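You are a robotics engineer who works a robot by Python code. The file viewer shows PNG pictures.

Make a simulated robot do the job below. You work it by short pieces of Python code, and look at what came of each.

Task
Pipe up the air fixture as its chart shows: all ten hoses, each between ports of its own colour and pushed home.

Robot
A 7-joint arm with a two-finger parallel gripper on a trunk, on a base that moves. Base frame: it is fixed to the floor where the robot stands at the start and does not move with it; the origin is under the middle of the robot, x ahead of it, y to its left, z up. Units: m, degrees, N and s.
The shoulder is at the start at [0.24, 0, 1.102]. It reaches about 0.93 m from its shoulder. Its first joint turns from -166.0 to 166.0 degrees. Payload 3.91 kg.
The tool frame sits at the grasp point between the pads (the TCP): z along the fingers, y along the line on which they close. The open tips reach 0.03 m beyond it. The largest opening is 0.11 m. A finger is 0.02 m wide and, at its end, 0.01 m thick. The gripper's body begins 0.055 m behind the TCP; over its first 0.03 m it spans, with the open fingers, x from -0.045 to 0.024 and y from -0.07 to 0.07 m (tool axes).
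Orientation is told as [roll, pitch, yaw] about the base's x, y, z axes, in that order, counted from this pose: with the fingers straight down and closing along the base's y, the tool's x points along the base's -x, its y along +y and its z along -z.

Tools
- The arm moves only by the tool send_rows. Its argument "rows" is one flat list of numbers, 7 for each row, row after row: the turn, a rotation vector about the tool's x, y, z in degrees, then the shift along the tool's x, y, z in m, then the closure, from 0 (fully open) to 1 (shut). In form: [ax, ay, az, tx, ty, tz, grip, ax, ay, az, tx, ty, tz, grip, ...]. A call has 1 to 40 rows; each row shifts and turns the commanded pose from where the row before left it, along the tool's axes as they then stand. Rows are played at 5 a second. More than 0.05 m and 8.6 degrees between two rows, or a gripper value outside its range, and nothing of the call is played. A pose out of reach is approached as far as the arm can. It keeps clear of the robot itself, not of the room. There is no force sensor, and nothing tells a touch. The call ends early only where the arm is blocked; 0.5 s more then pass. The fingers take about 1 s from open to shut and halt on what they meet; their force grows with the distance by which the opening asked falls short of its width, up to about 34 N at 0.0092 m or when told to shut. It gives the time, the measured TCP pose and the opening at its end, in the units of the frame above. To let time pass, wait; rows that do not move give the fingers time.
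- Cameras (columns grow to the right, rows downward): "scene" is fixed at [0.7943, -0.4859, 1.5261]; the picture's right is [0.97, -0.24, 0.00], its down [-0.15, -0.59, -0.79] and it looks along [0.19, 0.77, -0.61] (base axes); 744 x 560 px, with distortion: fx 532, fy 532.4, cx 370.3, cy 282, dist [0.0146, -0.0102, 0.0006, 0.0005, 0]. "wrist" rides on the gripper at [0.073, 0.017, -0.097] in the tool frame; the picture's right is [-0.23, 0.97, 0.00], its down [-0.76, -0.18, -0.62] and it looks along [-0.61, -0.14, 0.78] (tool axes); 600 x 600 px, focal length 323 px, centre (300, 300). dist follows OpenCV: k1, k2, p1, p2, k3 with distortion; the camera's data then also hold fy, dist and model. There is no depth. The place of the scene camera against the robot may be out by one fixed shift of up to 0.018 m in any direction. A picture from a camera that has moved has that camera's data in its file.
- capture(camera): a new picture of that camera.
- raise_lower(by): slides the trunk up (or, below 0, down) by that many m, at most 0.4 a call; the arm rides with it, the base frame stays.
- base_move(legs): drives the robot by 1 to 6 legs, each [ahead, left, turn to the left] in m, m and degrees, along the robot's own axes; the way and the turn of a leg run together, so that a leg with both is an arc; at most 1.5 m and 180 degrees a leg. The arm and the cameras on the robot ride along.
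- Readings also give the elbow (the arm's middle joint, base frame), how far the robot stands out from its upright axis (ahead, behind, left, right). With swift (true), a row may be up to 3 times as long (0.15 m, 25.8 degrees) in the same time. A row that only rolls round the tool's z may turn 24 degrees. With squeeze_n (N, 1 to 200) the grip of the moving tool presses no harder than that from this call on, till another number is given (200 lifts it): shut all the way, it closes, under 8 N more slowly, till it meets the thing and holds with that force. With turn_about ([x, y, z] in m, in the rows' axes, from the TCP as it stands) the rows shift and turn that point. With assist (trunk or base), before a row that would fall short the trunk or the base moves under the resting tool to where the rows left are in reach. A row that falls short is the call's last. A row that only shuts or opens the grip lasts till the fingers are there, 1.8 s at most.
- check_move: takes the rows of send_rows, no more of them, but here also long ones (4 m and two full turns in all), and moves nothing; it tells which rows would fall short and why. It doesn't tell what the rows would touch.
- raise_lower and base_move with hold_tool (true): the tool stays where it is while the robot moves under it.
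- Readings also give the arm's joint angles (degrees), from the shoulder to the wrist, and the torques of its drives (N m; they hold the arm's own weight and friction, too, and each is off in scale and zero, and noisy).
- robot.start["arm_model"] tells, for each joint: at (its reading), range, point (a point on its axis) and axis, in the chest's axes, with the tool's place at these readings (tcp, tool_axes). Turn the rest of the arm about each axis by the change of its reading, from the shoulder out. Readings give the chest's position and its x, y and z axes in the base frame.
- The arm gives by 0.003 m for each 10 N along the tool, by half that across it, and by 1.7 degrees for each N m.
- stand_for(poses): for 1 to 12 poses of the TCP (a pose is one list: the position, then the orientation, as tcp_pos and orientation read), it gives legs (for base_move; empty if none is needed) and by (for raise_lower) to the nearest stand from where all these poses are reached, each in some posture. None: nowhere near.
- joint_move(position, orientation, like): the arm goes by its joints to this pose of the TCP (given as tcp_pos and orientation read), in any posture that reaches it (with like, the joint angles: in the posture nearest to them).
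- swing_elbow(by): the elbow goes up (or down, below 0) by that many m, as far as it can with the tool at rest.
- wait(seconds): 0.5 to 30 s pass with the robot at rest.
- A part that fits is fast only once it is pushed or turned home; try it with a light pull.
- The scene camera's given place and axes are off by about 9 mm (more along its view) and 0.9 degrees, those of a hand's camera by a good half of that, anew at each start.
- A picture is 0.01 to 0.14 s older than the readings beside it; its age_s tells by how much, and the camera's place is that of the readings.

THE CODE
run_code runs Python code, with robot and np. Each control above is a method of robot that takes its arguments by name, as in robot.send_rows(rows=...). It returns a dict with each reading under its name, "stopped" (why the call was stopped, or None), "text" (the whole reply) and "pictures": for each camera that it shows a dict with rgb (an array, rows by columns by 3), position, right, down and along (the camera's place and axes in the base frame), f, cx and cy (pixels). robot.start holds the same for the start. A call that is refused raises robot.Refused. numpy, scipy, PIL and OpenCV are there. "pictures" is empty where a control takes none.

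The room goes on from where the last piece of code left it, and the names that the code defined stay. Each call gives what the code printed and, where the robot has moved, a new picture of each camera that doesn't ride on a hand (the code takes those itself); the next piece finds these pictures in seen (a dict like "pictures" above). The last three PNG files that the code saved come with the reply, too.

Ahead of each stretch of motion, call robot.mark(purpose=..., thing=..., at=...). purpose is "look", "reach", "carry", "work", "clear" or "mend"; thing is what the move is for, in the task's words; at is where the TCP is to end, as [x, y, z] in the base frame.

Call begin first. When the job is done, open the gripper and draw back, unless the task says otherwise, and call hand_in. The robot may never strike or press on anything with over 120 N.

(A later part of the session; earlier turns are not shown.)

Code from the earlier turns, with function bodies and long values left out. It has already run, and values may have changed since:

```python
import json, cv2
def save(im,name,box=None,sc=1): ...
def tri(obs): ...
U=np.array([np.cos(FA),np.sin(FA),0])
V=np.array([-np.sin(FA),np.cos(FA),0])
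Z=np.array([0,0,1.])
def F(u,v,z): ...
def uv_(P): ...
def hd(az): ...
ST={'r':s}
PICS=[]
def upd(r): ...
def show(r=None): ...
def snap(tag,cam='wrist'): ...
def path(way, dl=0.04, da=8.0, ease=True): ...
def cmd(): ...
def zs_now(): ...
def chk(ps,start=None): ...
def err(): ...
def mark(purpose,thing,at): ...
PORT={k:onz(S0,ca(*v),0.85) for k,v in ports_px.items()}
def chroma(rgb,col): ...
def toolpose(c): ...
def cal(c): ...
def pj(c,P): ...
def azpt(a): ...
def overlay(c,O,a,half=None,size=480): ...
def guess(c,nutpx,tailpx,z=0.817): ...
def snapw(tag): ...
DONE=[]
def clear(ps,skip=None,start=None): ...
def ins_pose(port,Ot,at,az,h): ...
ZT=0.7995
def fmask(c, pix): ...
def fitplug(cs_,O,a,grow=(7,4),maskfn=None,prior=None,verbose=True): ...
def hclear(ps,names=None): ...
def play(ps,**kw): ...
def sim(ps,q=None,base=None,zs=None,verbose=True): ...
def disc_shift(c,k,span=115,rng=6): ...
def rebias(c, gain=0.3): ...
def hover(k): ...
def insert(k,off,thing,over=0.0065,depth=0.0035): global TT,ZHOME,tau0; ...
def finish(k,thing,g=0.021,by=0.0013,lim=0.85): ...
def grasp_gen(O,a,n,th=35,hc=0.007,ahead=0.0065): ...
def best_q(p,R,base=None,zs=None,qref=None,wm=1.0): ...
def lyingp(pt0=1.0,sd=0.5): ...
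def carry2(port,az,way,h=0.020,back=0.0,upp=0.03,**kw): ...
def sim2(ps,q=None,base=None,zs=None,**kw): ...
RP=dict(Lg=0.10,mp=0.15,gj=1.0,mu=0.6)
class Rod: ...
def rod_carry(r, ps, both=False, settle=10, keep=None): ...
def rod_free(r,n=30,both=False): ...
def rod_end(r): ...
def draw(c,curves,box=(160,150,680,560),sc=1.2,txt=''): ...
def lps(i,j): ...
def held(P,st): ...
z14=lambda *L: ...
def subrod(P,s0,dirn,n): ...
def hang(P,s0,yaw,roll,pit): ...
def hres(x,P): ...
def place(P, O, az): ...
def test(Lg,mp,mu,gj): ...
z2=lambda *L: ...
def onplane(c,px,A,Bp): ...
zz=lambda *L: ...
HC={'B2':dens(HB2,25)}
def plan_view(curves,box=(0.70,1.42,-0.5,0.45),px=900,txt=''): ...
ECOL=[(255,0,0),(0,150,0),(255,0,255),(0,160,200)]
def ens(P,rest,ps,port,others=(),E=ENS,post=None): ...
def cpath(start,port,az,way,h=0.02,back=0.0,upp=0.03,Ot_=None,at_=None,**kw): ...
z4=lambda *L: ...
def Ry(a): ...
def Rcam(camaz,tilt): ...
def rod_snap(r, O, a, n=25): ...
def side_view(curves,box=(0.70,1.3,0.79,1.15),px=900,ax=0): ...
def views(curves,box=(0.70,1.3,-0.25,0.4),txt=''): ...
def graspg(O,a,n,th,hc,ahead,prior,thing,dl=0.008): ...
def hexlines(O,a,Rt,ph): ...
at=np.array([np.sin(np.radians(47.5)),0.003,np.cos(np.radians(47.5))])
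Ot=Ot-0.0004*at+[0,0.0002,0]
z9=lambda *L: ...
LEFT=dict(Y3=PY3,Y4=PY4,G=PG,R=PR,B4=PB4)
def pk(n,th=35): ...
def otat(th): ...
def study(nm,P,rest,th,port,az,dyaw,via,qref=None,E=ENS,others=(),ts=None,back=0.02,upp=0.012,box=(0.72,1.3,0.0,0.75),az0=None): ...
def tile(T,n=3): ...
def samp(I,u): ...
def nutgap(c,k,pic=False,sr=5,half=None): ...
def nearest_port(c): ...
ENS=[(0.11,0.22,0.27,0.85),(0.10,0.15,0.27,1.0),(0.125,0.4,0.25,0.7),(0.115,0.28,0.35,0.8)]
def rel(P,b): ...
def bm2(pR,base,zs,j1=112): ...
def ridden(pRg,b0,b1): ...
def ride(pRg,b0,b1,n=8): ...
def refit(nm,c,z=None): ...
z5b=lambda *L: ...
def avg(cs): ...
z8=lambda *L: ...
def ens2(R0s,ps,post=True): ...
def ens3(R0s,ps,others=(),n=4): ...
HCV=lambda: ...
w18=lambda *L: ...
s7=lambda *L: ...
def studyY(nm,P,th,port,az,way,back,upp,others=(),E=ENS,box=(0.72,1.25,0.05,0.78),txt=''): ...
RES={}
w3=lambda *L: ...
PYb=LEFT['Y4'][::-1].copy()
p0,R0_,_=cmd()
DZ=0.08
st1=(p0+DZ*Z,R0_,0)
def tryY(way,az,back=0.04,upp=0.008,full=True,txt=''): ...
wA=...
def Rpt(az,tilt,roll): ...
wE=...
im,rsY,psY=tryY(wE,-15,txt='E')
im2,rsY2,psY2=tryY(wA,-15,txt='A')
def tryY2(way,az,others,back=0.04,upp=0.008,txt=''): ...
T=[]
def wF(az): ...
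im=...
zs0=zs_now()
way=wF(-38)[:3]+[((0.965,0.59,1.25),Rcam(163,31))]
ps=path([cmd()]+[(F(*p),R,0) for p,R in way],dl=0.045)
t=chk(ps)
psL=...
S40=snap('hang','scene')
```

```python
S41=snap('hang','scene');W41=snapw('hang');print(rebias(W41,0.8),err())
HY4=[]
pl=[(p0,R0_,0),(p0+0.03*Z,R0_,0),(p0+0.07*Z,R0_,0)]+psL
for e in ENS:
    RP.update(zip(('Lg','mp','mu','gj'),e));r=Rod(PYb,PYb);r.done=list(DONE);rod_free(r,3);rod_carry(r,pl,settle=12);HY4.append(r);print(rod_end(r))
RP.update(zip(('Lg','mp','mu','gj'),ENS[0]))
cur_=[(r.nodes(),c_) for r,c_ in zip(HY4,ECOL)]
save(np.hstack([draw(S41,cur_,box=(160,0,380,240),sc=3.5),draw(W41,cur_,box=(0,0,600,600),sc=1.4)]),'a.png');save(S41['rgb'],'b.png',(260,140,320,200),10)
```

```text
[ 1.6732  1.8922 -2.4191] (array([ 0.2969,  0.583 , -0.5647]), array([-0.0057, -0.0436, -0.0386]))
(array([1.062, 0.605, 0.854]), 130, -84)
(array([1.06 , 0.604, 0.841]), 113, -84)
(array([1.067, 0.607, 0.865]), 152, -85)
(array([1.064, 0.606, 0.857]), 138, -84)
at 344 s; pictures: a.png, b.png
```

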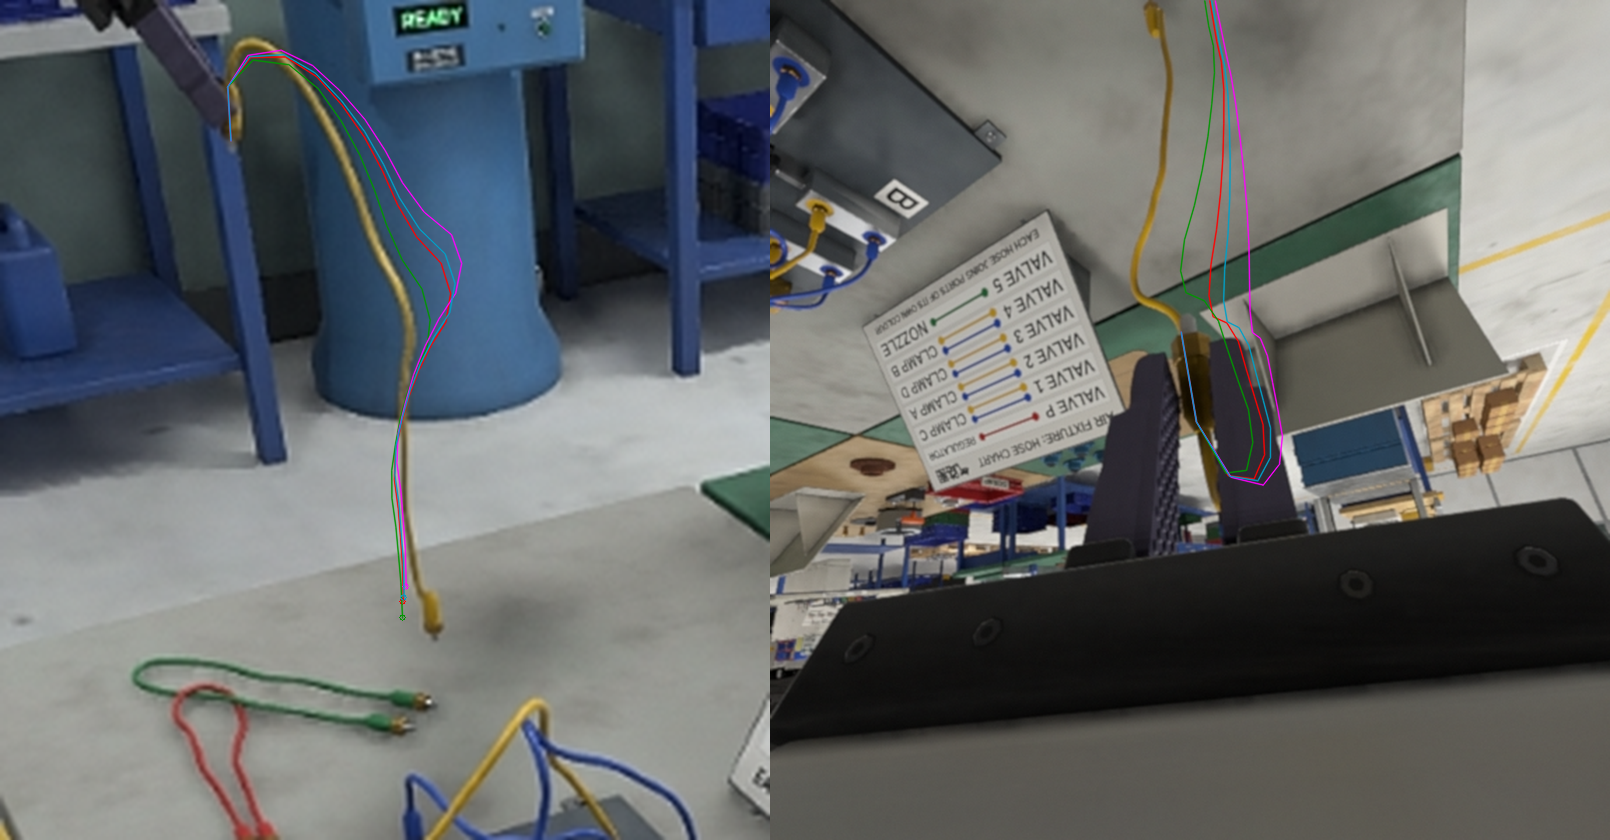

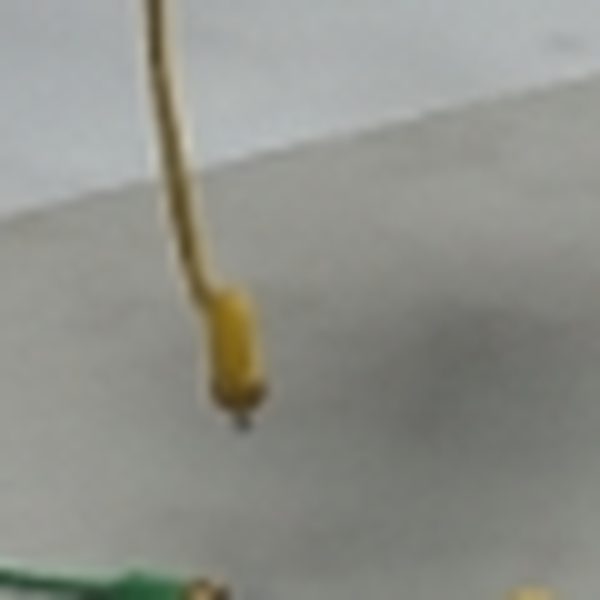

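```python
def blob(c,col,box):
    ch=chroma(c['rgb'],col).astype(np.float32);x0,y0,x1,y1=box;s=cv2.GaussianBlur(ch,(0,0),2.0)[y0:y1,x0:x1];j=np.unravel_index(np.argmax(s),s.shape);return (x0+j[1],y0+j[0])
for i in range(4):
    s=snap('hang','scene');w=snapw('hang');a_=blob(s,'y',(265,155,310,195));b_=blob(w,'y',(230,0,330,40));print(a_,b_,uv_(tri([(cal(s),np.array(a_)),(cal(w),np.array(b_))])[0]).round(3))
def wG(az,du=0,dv=0): return [((1.0+du,0.50+dv,1.26),Rcam(165,34)),((1.005+du,0.44+dv,1.18),Rcam(185+az*0.8,34)),((0.97+du/2,0.375+dv/2,1.08),Rcam(180+az,34)),(tuple(uv_(PORT['Ay']-0.095*hd(az)+0.135*Z)),Rcam(180+az,36))]
T=[]
for az in (-38,-50):
    ps=carry2('Ay',az,wG(az),back=0.04,upp=0.008,dl=0.045);sim(ps);clear(ps);hclear(ps,['B4','B3','Y1','Y3']);rs_=ens2(HY4,ps)
    T.append(plan_view(HCV()+[(LEFT['G'],(120,200,120)),(LEFT['R'],(255,150,150))]+[(r.nodes(),c_) for r,c_ in zip(rs_,ECOL)],box=(0.72,1.25,0.05,0.6),px=1000,txt=str(az)))
save(np.hstack(T),'a.png')
```

```text
(np.int64(278), np.int64(174)) (np.int64(274), np.int64(3)) [1.056 0.563 0.866]
(np.int64(273), np.int64(175)) (np.int64(296), np.int64(34)) [1.065 0.572 0.872]
(np.int64(268), np.int64(172)) (np.int64(308), np.int64(35)) [1.061 0.585 0.881]
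(np.int64(266), np.int64(169)) (np.int64(312), np.int64(30)) [1.058 0.591 0.887]
n 15 q [  50.   99. -112.  111. -127.   77.  -68.] margin 6 (j2 row 1) maxstep 8 arm clear 152 ('fore', 'box3', 14) elbow [0.64 0.04 1.21]
clear {'fing': (19, 'Ab', 14), 'body': (60, 'Ab', 14), 'cam': (53, 'box3', 14), 'wrist': (102, 'box3', 14)} of 15
hose clear {'B3': (77, 'body', 14, [0.85, 0.12, 0.93]), 'Y1': (92, 'body', 14, [0.82, 0.13, 0.92]), 'Y3': (103, 'fing', 14, [1.02, 0.15, 0.89]), 'B4': (2, 'fing', 14, [0.94, 0.26, 0.92])}
    (array([1.049, 0.474, 0.805]), 95, 0) top 0.91
    (array([1.036, 0.484, 0.806]), 95, 0) top 0.91
    (array([1.056, 0.464, 0.805]), 94, -1) top 0.92
    (array([1.061, 0.478, 0.805]), 91, 0) top 0.91
n 15 q [  45.   99. -113.  106. -122.   82.  -59.] margin 6 (j2 row 2) maxstep 9 arm clear 156 ('fore', 'box3', 14) elbow [0.66 0.07 1.21]
clear {'fing': (13, 'Ab', 13), 'body': (56, 'Ab', 14), 'cam': (66, 'box3', 14), 'wrist': (105, 'box3', 14)} of 15
hose clear {'B3': (90, 'body', 14, [0.85, 0.13, 0.92]), 'Y1': (105, 'body', 14, [0.82, 0.12, 0.92]), 'Y3': (102, 'fing', 14, [1.02, 0.15, 0.89]), 'B4': (3, 'fing', 14, [0.94, 0.26, 0.92])}
    (array([1.053, 0.47 , 0.805]), 93, 0) top 0.91
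    (array([1.042, 0.481, 0.806]), 93, 0) top 0.91
    (array([1.063, 0.46 , 0.805]), 92, -1) top 0.92
    (array([1.065, 0.474, 0.805]), 90, 0) top 0.91
at 347 s; pictures: a.png
```

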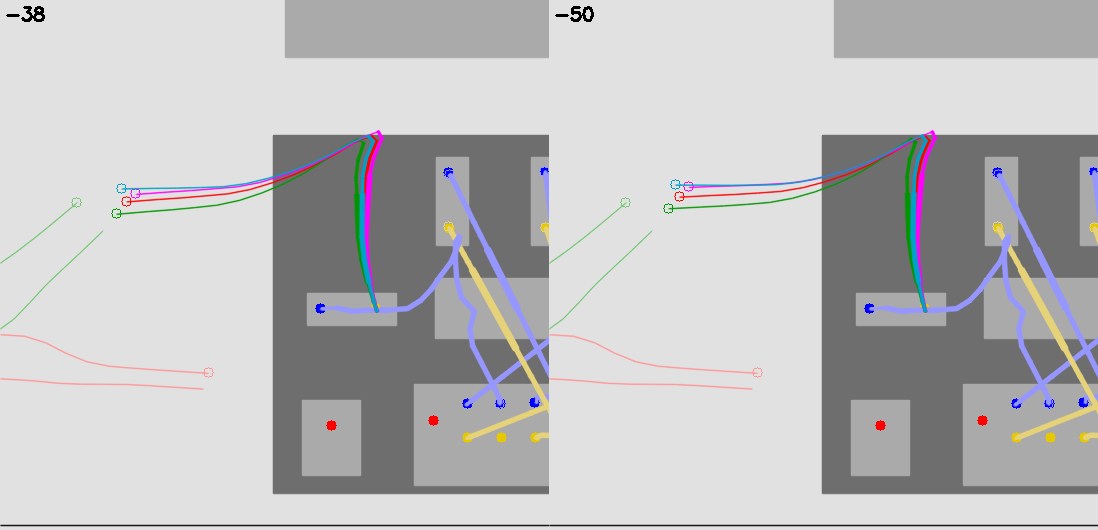

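```python
az=-42;ps=carry2('Ay',az,wG(az,0,-0.022),back=0.04,upp=0.008,dl=0.045);sim(ps);clear(ps);t=chk(ps);print(t);rsY=ens2(HY4,ps)
if t.startswith('every'):
    play(ps);show();print(err());c,o=hover('Ay');S42=PICS[-1];save(S42['rgb'],'b.png',(180,140,400,320),6)
```

```text
n 15 q [  49.   99. -112.  109. -126.   79.  -65.] margin 6 (j2 row 2) maxstep 9 arm clear 153 ('fore', 'box3', 14) elbow [0.64 0.05 1.21]
clear {'fing': (18, 'Ab', 14), 'body': (58, 'Ab', 14), 'cam': (57, 'box3', 14), 'wrist': (103, 'box3', 14)} of 15
every row is in reach
    (array([1.052, 0.459, 0.805]), 94, 0) top 0.91
    (array([1.039, 0.473, 0.806]), 95, 0) top 0.91
    (array([1.064, 0.451, 0.805]), 93, -1) top 0.92
    (array([1.063, 0.461, 0.805]), 92, 0) top 0.91
t 354.3 uvz [0.926  0.2381 0.9031] ori [-0.5, -37.6, -25.5] gap 0.0122 q [51.1, 92.8, -107.8, 108.4, -129.7, 83.5, -69.9] elbow [0.6355 0.0418 1.1771] base [0.0488, 0.3011, 19.0] chest z 1.1695 stopped None
(array([-0.706 ,  0.1475, -0.2961]), array([ 0.2417,  0.2448, -0.0541]))
port Ay shift px [1.2 2.5] contrast 54 est-map [ 0.7 -0.2  1.1]
tip-port [-1.1  0.3  9. ] tilt [-0.2 -0. ]
at 354 s; pictures: scene, a.png, b.png
```

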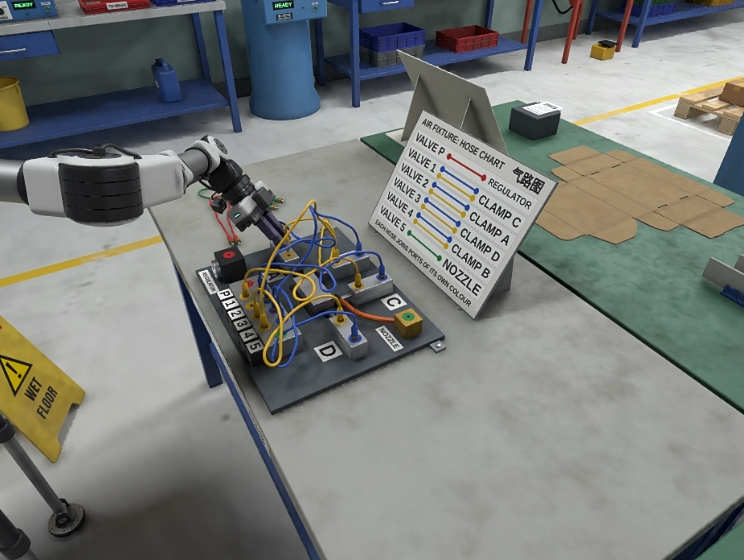

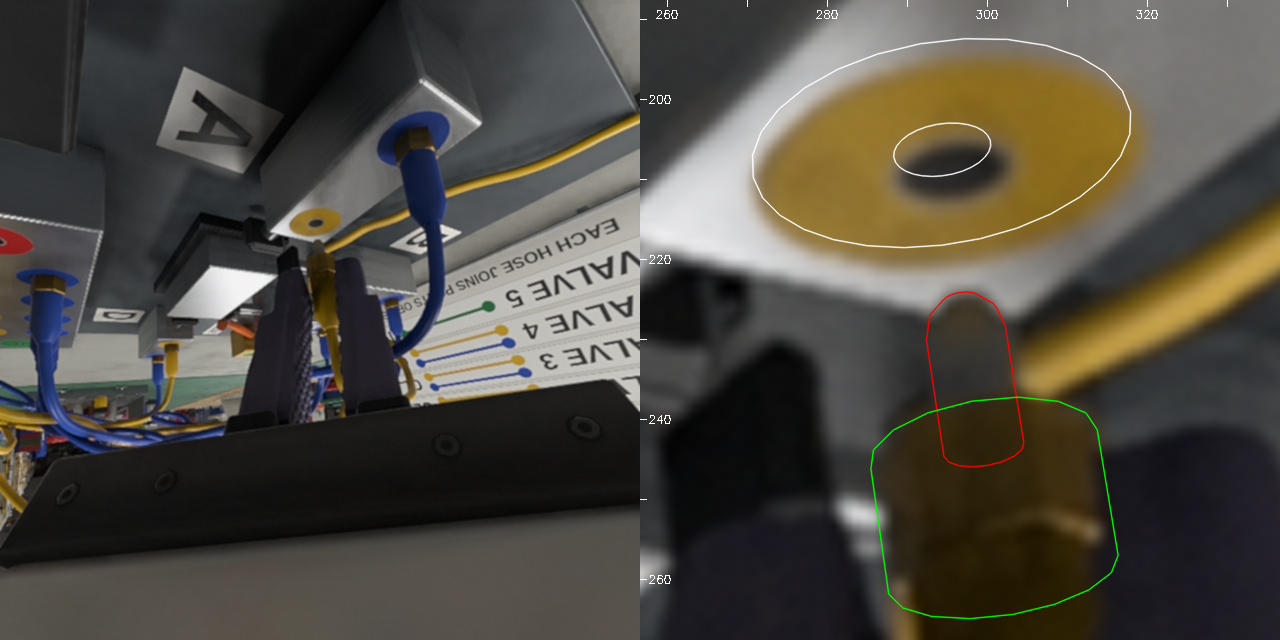

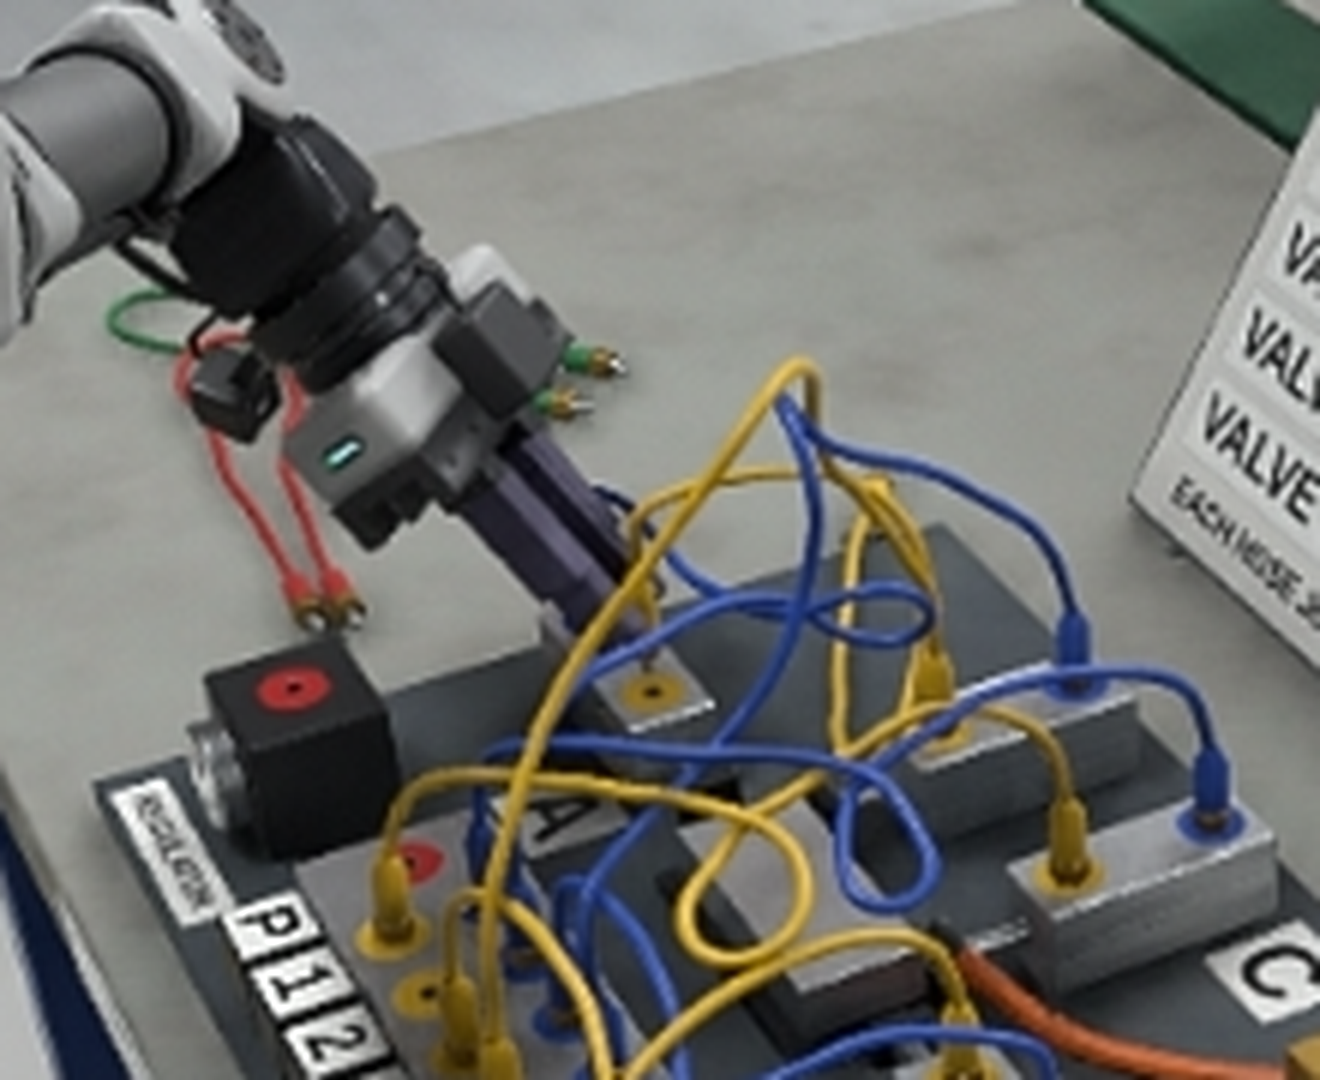

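```python
def camshift(c,keys,spans=None):
    cc=cal(c);A=[];b=[]
    for k in keys:
        sh,v=disc_shift(c,k,(spans or {}).get(k,180),8);J=np.array([(pj(cc,PORT[k]+0.001*e)-pj(cc,PORT[k])) for e in (U,V,Z)]).T;A.append(J);b.append(sh);print(k,sh.round(1),round(v))
    A=np.vstack(A+[np.eye(3)*0.15]);b=np.r_[np.concatenate(b),0,0,0];x=np.linalg.lstsq(A,b,rcond=None)[0];print('world shift mm',x.round(2),'res',(A@x-b)[:-3].round(1));return x
x=camshift(c,['Ay','Ab','1b'],{'Ab':110,'1b':100})
print(uv_(toolpose(c)[0]-c['p'])*1000, [uv_(snapw('h')['p']) for _ in range(2)])
```

```text
Ay [1.2 2.5] 54
Ab [1.3 3.1] 48
1b [1.2 1.7] 42
world shift mm [ 0.57 -0.1   1.01] res [-0.1 -0.3  0.  -0.   0.1  0.3]
[ 0.4789 -0.0444  0.4704] [array([0.926 , 0.2381, 0.9031]), array([0.926 , 0.2381, 0.9031])]
at 354 s; pictures: none, as the robot has not moved
```

```python
ok=insert('Ay',o+0.0002*Z,'yellow hose plug into clamp A',over=0.007);print(ok,nutgap(PICS[-1],'Ay'),nutgap(PICS[-1],'Ab'))
```

```text
enter err [-1.4  0.3  0.1] force [-1.2 -0.5  3.8] seat 8.5 edges [-0.1, -0.1] GAP 8.6 fingers 0.0122
press err [-1.6  0.8  6.7] force [-2.8 -1.1 14. ] seat 0.1 edges [-0.2, -0.5] GAP 0.45 fingers 0.0122
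True (np.float64(-0.05), 24, 0.53) (np.float64(0.35), 30, 0.42)
at 357 s; pictures: scene, a.png
```

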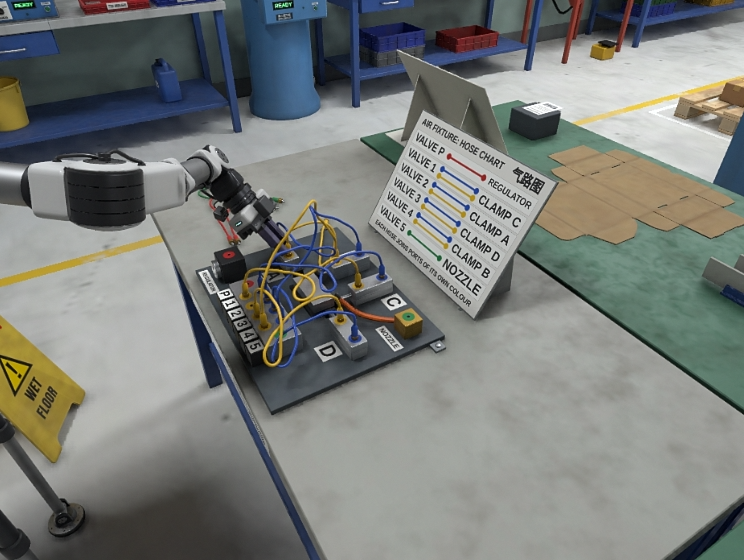

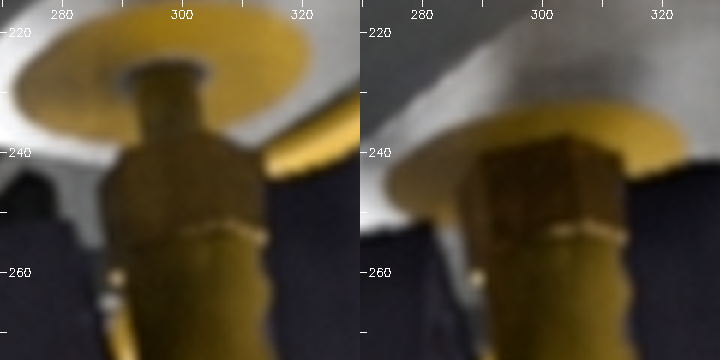

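```python
ok=finish('Ay','yellow hose plug in clamp A',g=0.020,by=0.002);print(ok,nutgap(PICS[-2],'Ay'),nutgap(PICS[-1],'Ay'),len(DONE))
W43=PICS[-1];S43=snap('s','scene');save(S43['rgb'],'b.png',(260,180,380,280),10);save(W43['rgb'],'c.png',None,1.5)
```

```text
pull err [-1.2  0.5 -2.1] force [-1.  -0.6 -0.1] seat 0.2 edges [-0.2, -0.4] GAP 0.5 fingers 0.0122
open err [ 0.6  0.3 -1. ] force [ 0.2 -0.4  0.5] seat 1.8 edges [1.6, 1.4] GAP 0.3 fingers 0.0206
True (np.float64(-0.1), 24, 0.49) (np.float64(-0.25), 25, 0.41) 15
at 359 s; pictures: scene, a.png, b.png, c.png
```

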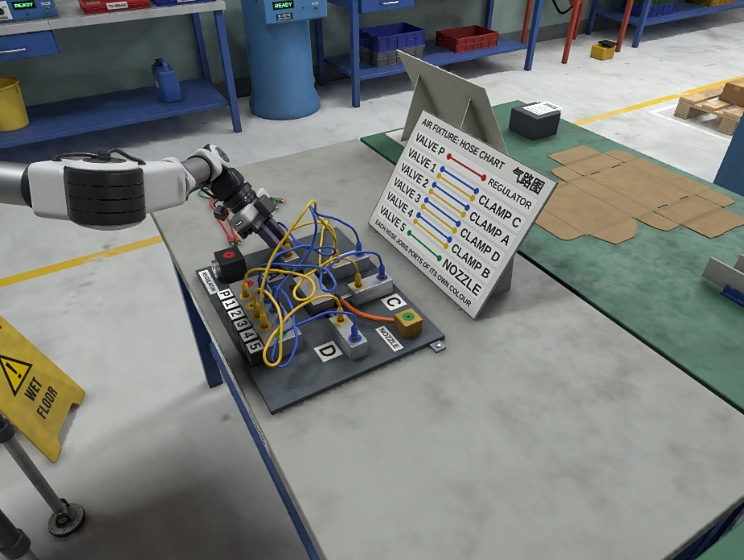

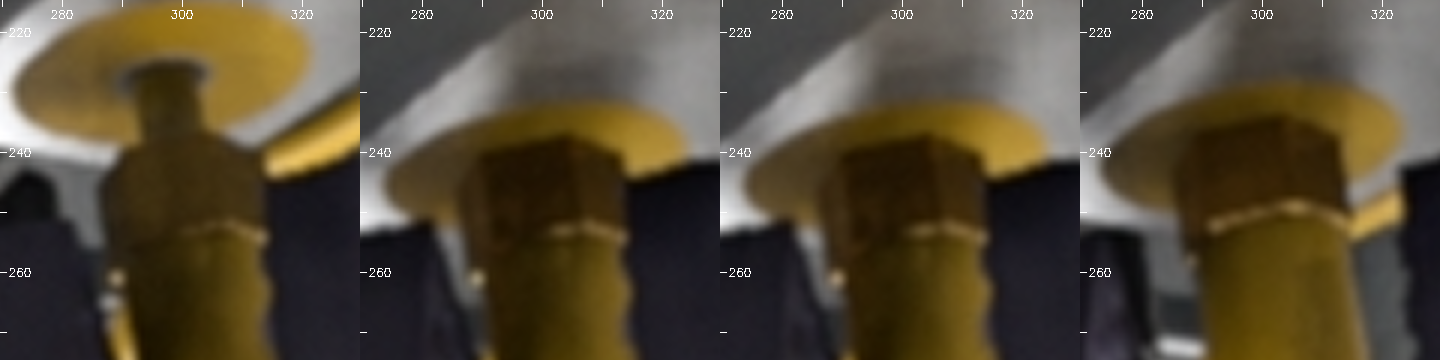

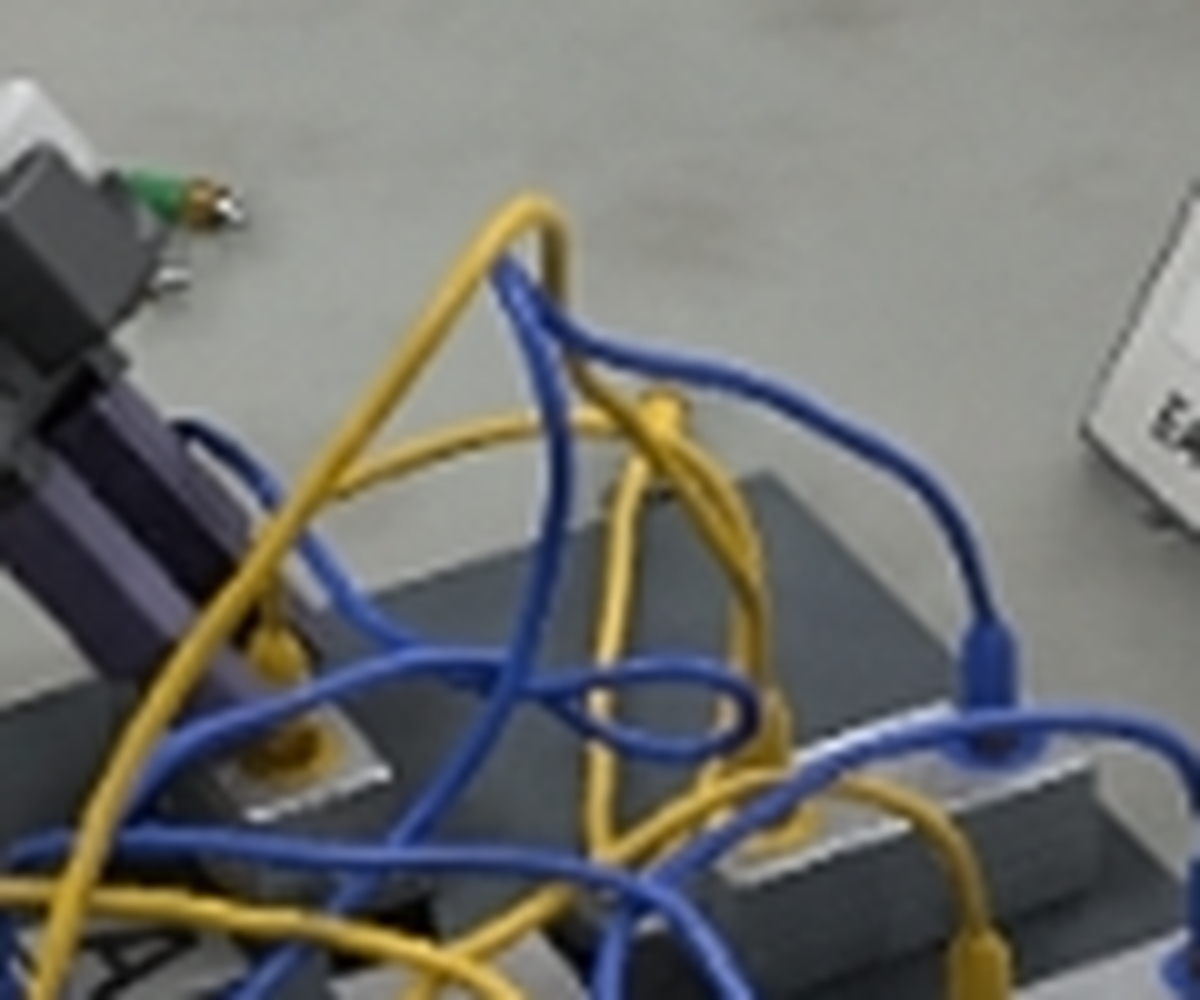

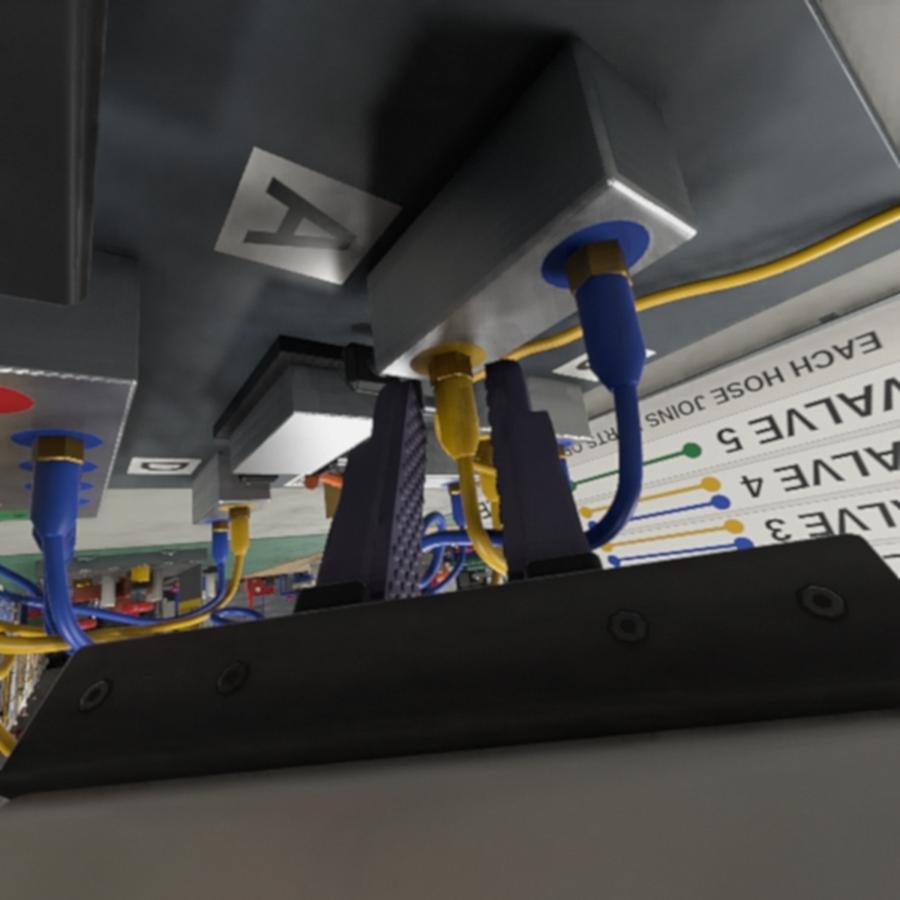

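```python
p0,R0_,g=cmd();zt=R0_[:,2]
ps=path([cmd(),(p0-0.02*zt,R0_,g),(p0-0.048*zt+0.002*Z,R0_,g),(F(0.895,0.30,0.965),Rcam(130,32),0.024),(F(0.925,0.36,0.985),Rcam(112,16),0.024)],dl=0.03)
sim(ps);clear(ps[2:]);hclear(ps,['B4']);t=chk(ps);print(t)
if t.startswith('every'):
    mark('clear','yellow hose plug in clamp A',ps[-1][0]);play(ps);show();print(err())
    W44=snapw('up');S44=snap('up','scene');save(W44['rgb'],'a.png',None,1.8);save(S44['rgb'],'b.png',(260,180,380,280),10)
```

```text
n 8 q [  36.   91.  -89.   93. -102.  100.  -53.] margin 14 (j6 row 7) maxstep 6 arm clear 147 ('fore', 'box3', 0) elbow [0.69 0.12 1.18]
clear {'fing': (34, 'Ab', 0), 'body': (102, 'box3', 0), 'cam': (111, 'box3', 0), 'wrist': (149, 'box3', 0)} of 6
hose clear {'B4': (4, 'fing', 0, [0.94, 0.26, 0.91])}
every row is in reach
t 360.6 uvz [0.9237 0.3588 0.9843] ori [-0.4, -15.7, -51.8] gap 0.0234 q [36.1, 91.5, -89.7, 91.9, -101.0, 99.9, -54.2] elbow [0.6909 0.1184 1.181 ] base [0.0488, 0.3011, 19.0] chest z 1.1706 stopped None
(array([-1.2786, -1.2375, -0.7   ]), array([0.4273, 0.3003, 0.0952]))
at 361 s; pictures: scene, a.png, b.png
```

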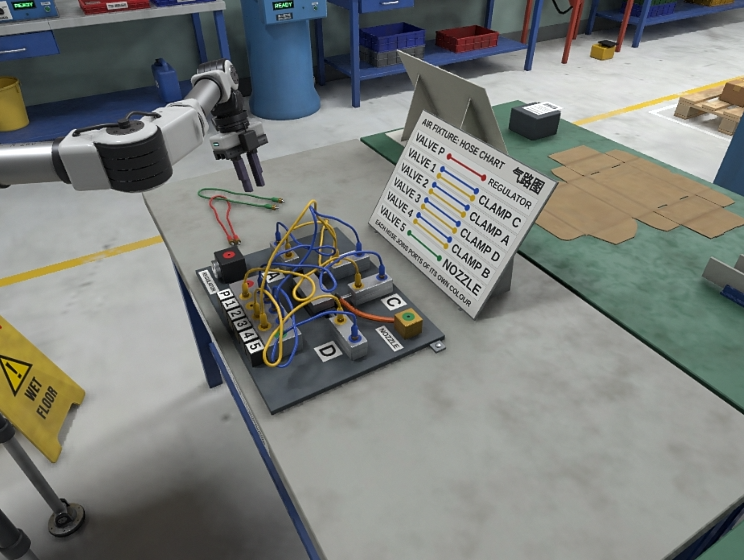

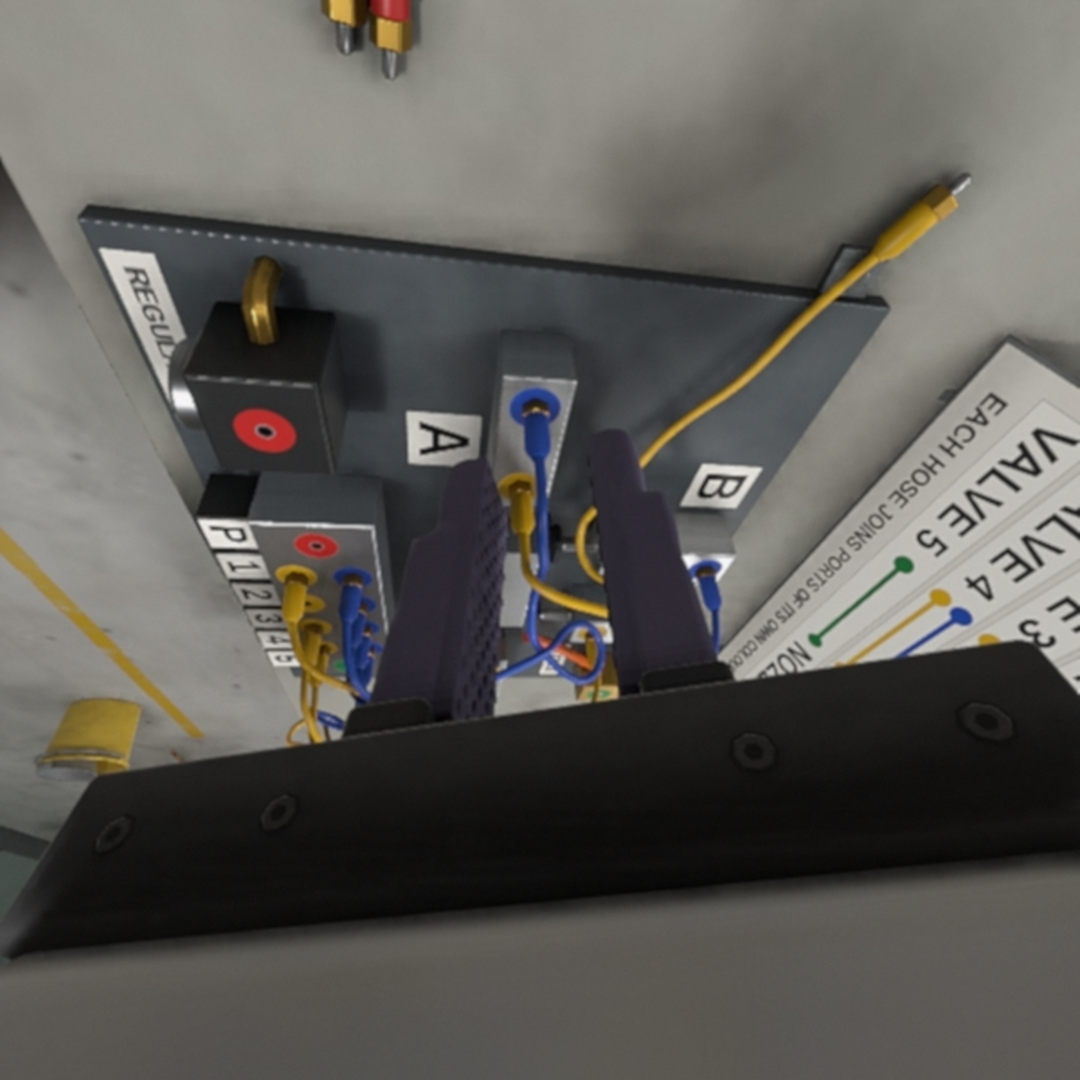

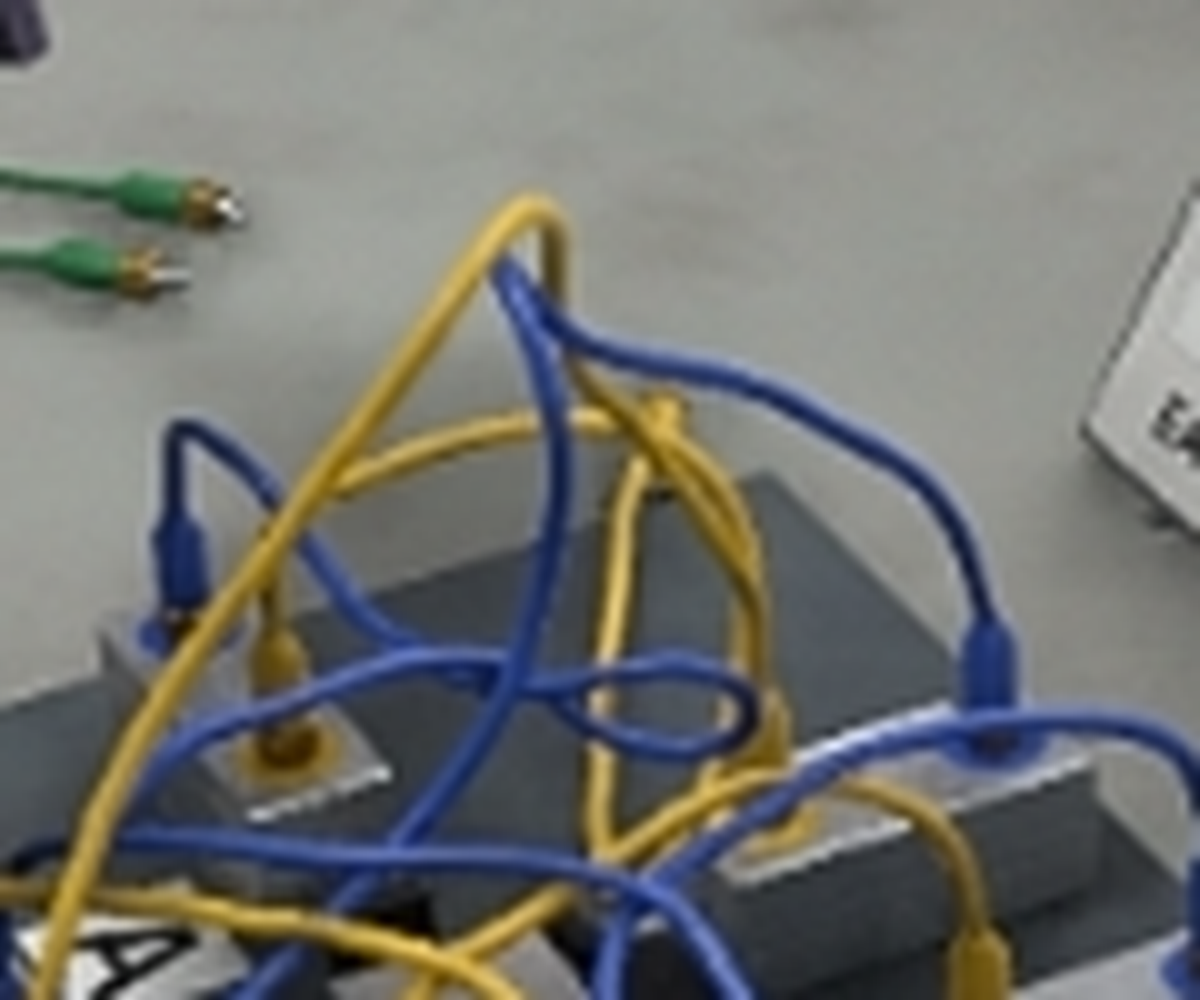

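```python
c=W44;print(rebias(c,0.4))
O,a=guess(cal(c),w18((940,200))[0],w18((875,255))[0],0.808)
O,a=fitplug([cal(c)],O,a,prior=lambda x:np.array([(x[2]-(ZT+0.0058))/0.0003,(x[4]+10)/5]),maskfn=fmask);save(overlay(cal(c),O,a,half=40,size=640),'a.png')
b0=ST['r']['robot x, y, heading']
for th in (35,40,45):
    pg,Rg,_=grasp_gen(O,a,Z,th,0.0068,0.006);fp=np.array([uv_(pg+Rg@[0.0096*x,y,0.0295]) for x in(-1,) for y in(-.02,-.006,.006,.02)]);print(th,fp.round(3).tolist(),[bm2((pg,Rg),b0,zs_now()+d) for d in (0,-0.04,-0.07)],best_q(pg,Rg).round() if bm2((pg,Rg),b0,zs_now())>0 else '');clear([(pg,Rg,0.022)]);hclear([(pg,Rg,0.022)],['B1','Y3','B4'])
```

```text
[-0.4587 -1.2855 -0.1764]
O [1.1053 0.377  0.8052] az,pitch [53.6 -9.5] sd [0.3 0.3 0.3] [1.9 2.2] shift []
35 [[1.079, 0.374, 0.801], [1.09, 0.366, 0.801], [1.1, 0.359, 0.801], [1.111, 0.351, 0.801]] [30, 30, 30] [ 37.  60. -72.  59. -95.  52. -44.]
clear {'fing': (0, 'box0', 0), 'body': (27, 'box1', 0), 'cam': (134, 'box1', 0), 'wrist': (45, 'Ay', 0)} of 1
hose clear {'B1': (178, 'wrist', 0, [0.85, 0.06, 0.91]), 'Y3': (41, 'wrist', 0, [1.01, 0.15, 0.93]), 'B4': (22, 'wrist', 0, [0.94, 0.22, 0.92])}
40 [[1.078, 0.373, 0.802], [1.089, 0.365, 0.802], [1.099, 0.358, 0.802], [1.11, 0.35, 0.802]] [30, 30, 30] [ 36.  64. -76.  58. -95.  54. -40.]
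clear {'fing': (0, 'box0', 0), 'body': (35, 'box1', 0), 'cam': (137, 'chart', 0), 'wrist': (57, 'Ab', 0)} of 1
hose clear {'B1': (198, 'wrist', 0, [0.85, 0.06, 0.9]), 'Y3': (56, 'wrist', 0, [1.01, 0.14, 0.94]), 'B4': (37, 'wrist', 0, [0.94, 0.26, 0.92])}
45 [[1.077, 0.372, 0.802], [1.088, 0.364, 0.802], [1.098, 0.357, 0.802], [1.109, 0.349, 0.802]] [30, 30, 30] [ 33.  65. -75.  56. -98.  58. -37.]
clear {'fing': (0, 'box0', 0), 'body': (43, 'box1', 0), 'cam': (133, 'chart', 0), 'wrist': (67, 'Ab', 0)} of 1
hose clear {'B1': (213, 'wrist', 0, [0.85, 0.06, 0.9]), 'Y3': (69, 'wrist', 0, [1.0, 0.14, 0.94]), 'B4': (52, 'wrist', 0, [0.94, 0.26, 0.92])}
at 361 s; pictures: a.png
```

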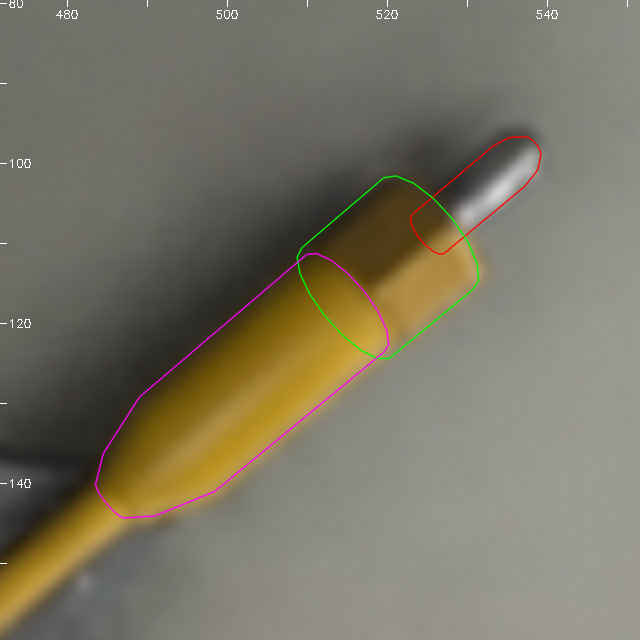

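```python
pg,Rg,_=grasp_gen(O,a,Z,40,0.0068,0.006);pre=(pg+0.02*Z,Rg,0.022)
ps=path([cmd(),(F(1.0,0.385,0.97),Rcam(82,-14),0.023),(pre[0]+0.03*Z-0.012*hd(54),Rg,0.022),pre],dl=0.04);sim(ps);clear(ps);hclear(ps,['B1','Y3','B4']);t=chk(ps+[(pg,Rg,0.022)]);print(t)
if t.startswith('every'):
    mark('reach','free plug of the yellow hose',pre[0]);play(ps);show();print(err());c=snapw('pre');W45=c;print(rebias(c))
    O2,a2=fitplug([cal(c),cal(W44)],O,a,prior=lambda x:np.array([(x[2]-(ZT+0.006))/0.001]),maskfn=fmask)
    O1,a1=fitplug([cal(c)],O2,a2,prior=lyingp(azpt(a2)[1],1.5),maskfn=fmask)
    save(np.hstack([cv2.resize(c['rgb'],(640,640)),overlay(cal(c),O1,a1,half=40,size=640)]),'a.png')
```

```text
n 13 q [ 36.  64. -73.  60. -97.  57. -38.] margin 15 (j6 row 0) maxstep 6 arm clear 58 ('elbow', '1y', 12) elbow [0.66 0.13 1.02]
clear {'fing': (20, 'box0', 12), 'body': (55, 'box1', 12), 'cam': (146, 'chart', 12), 'wrist': (67, 'Ab', 12)} of 13
hose clear {'B1': (202, 'wrist', 11, [0.85, 0.06, 0.91]), 'Y3': (60, 'wrist', 11, [0.99, 0.13, 0.97]), 'B4': (52, 'wrist', 12, [0.94, 0.24, 0.92])}
every row is in reach
t 363.9 uvz [1.0872 0.3509 0.8491] ori [0.2, 40.7, -109.9] gap 0.022 q [35.9, 64.0, -72.6, 59.0, -96.7, 56.5, -39.1] elbow [0.6611 0.1363 1.0249] base [0.0489, 0.3011, 19.0] chest z 1.1706 stopped None
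(array([ 0.2766, -1.1523, -1.1137]), array([-0.0615,  0.189 , -0.1613]))
[ 0.1704 -1.4675 -0.6197]
O [1.1052 0.3771 0.805 ] az,pitch [57.4 -5.3] sd [0.5 0.3 0.5] [0.2 0.5] shift [-0.6 -3.2 -0.8  0.3]
O [1.1042 0.3754 0.8061] az,pitch [57.2 -5.9] sd [0.1 0.1 0.1] [0.2 1.1] shift []
at 364 s; pictures: scene, a.png
```

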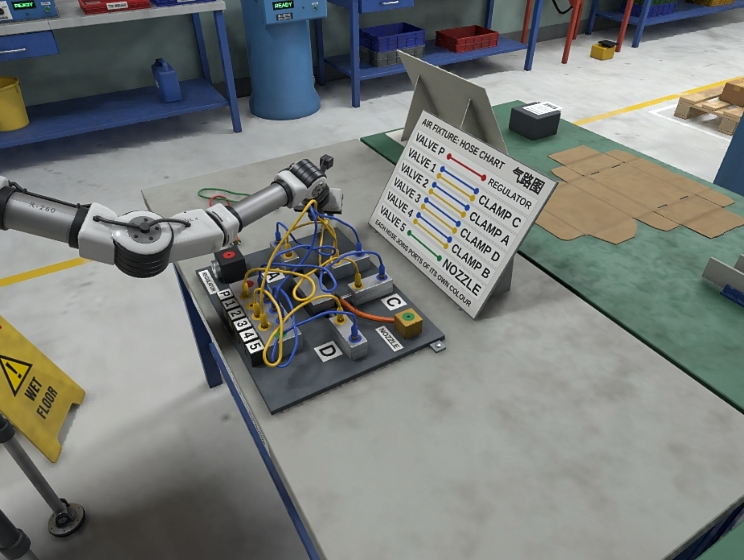

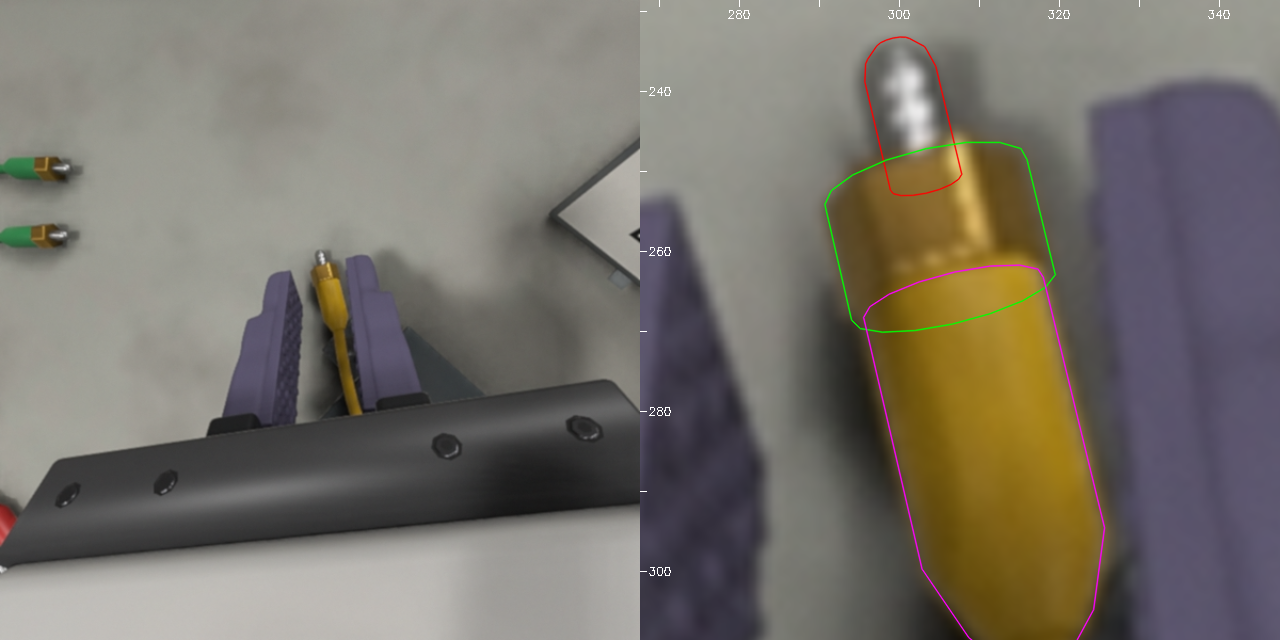

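```python
ZB=0.0007
def lyingb(pt0=1.0,sd=0.5): return lambda x:np.array([(x[2]-(ZT+0.0066+ZB))/0.0001,(x[4]-pt0)/sd])
O1,a1=fitplug([cal(c)],O1,a1,prior=lyingb(-6.5,1.0),maskfn=fmask)
graspg(O1,a1,Z,41,0.0064,0.006,lyingb(-6.5,1.0),'free plug of the yellow hose');print('ok')
```

```text
O [1.1042 0.3752 0.8068] az,pitch [57.2 -6.4] sd [0.1 0.1 0.1] [0.2 0.9] shift []
clear {'fing': (1, 'box0', 0), 'body': (33, 'box1', 0), 'cam': (137, 'box1', 0), 'wrist': (58, 'Ab', 0)} of 1
t 365.8 uvz [1.0872 0.3482 0.8308] ori [0.1, 42.8, -106.1] gap 0.0124 q [34.4, 62.3, -70.5, 53.9, -92.3, 56.6, -49.5] elbow [0.6628 0.1472 1.0127] base [0.0489, 0.3011, 19.0] chest z 1.1706 stopped None
(array([ 0.4594, -0.0194,  0.1144]), array([ 0.1691,  0.1964, -0.2914]))
O [1.1046 0.3752 0.8068] az,pitch [56.7 -7. ] sd [0.1 0.1 0.1] [0.2 0.9] shift []
in hand [ 7.2  0.3 39.4] [0.6461 0.0126 0.7631] theta 40.3
ok
at 366 s; pictures: scene, b.png
```

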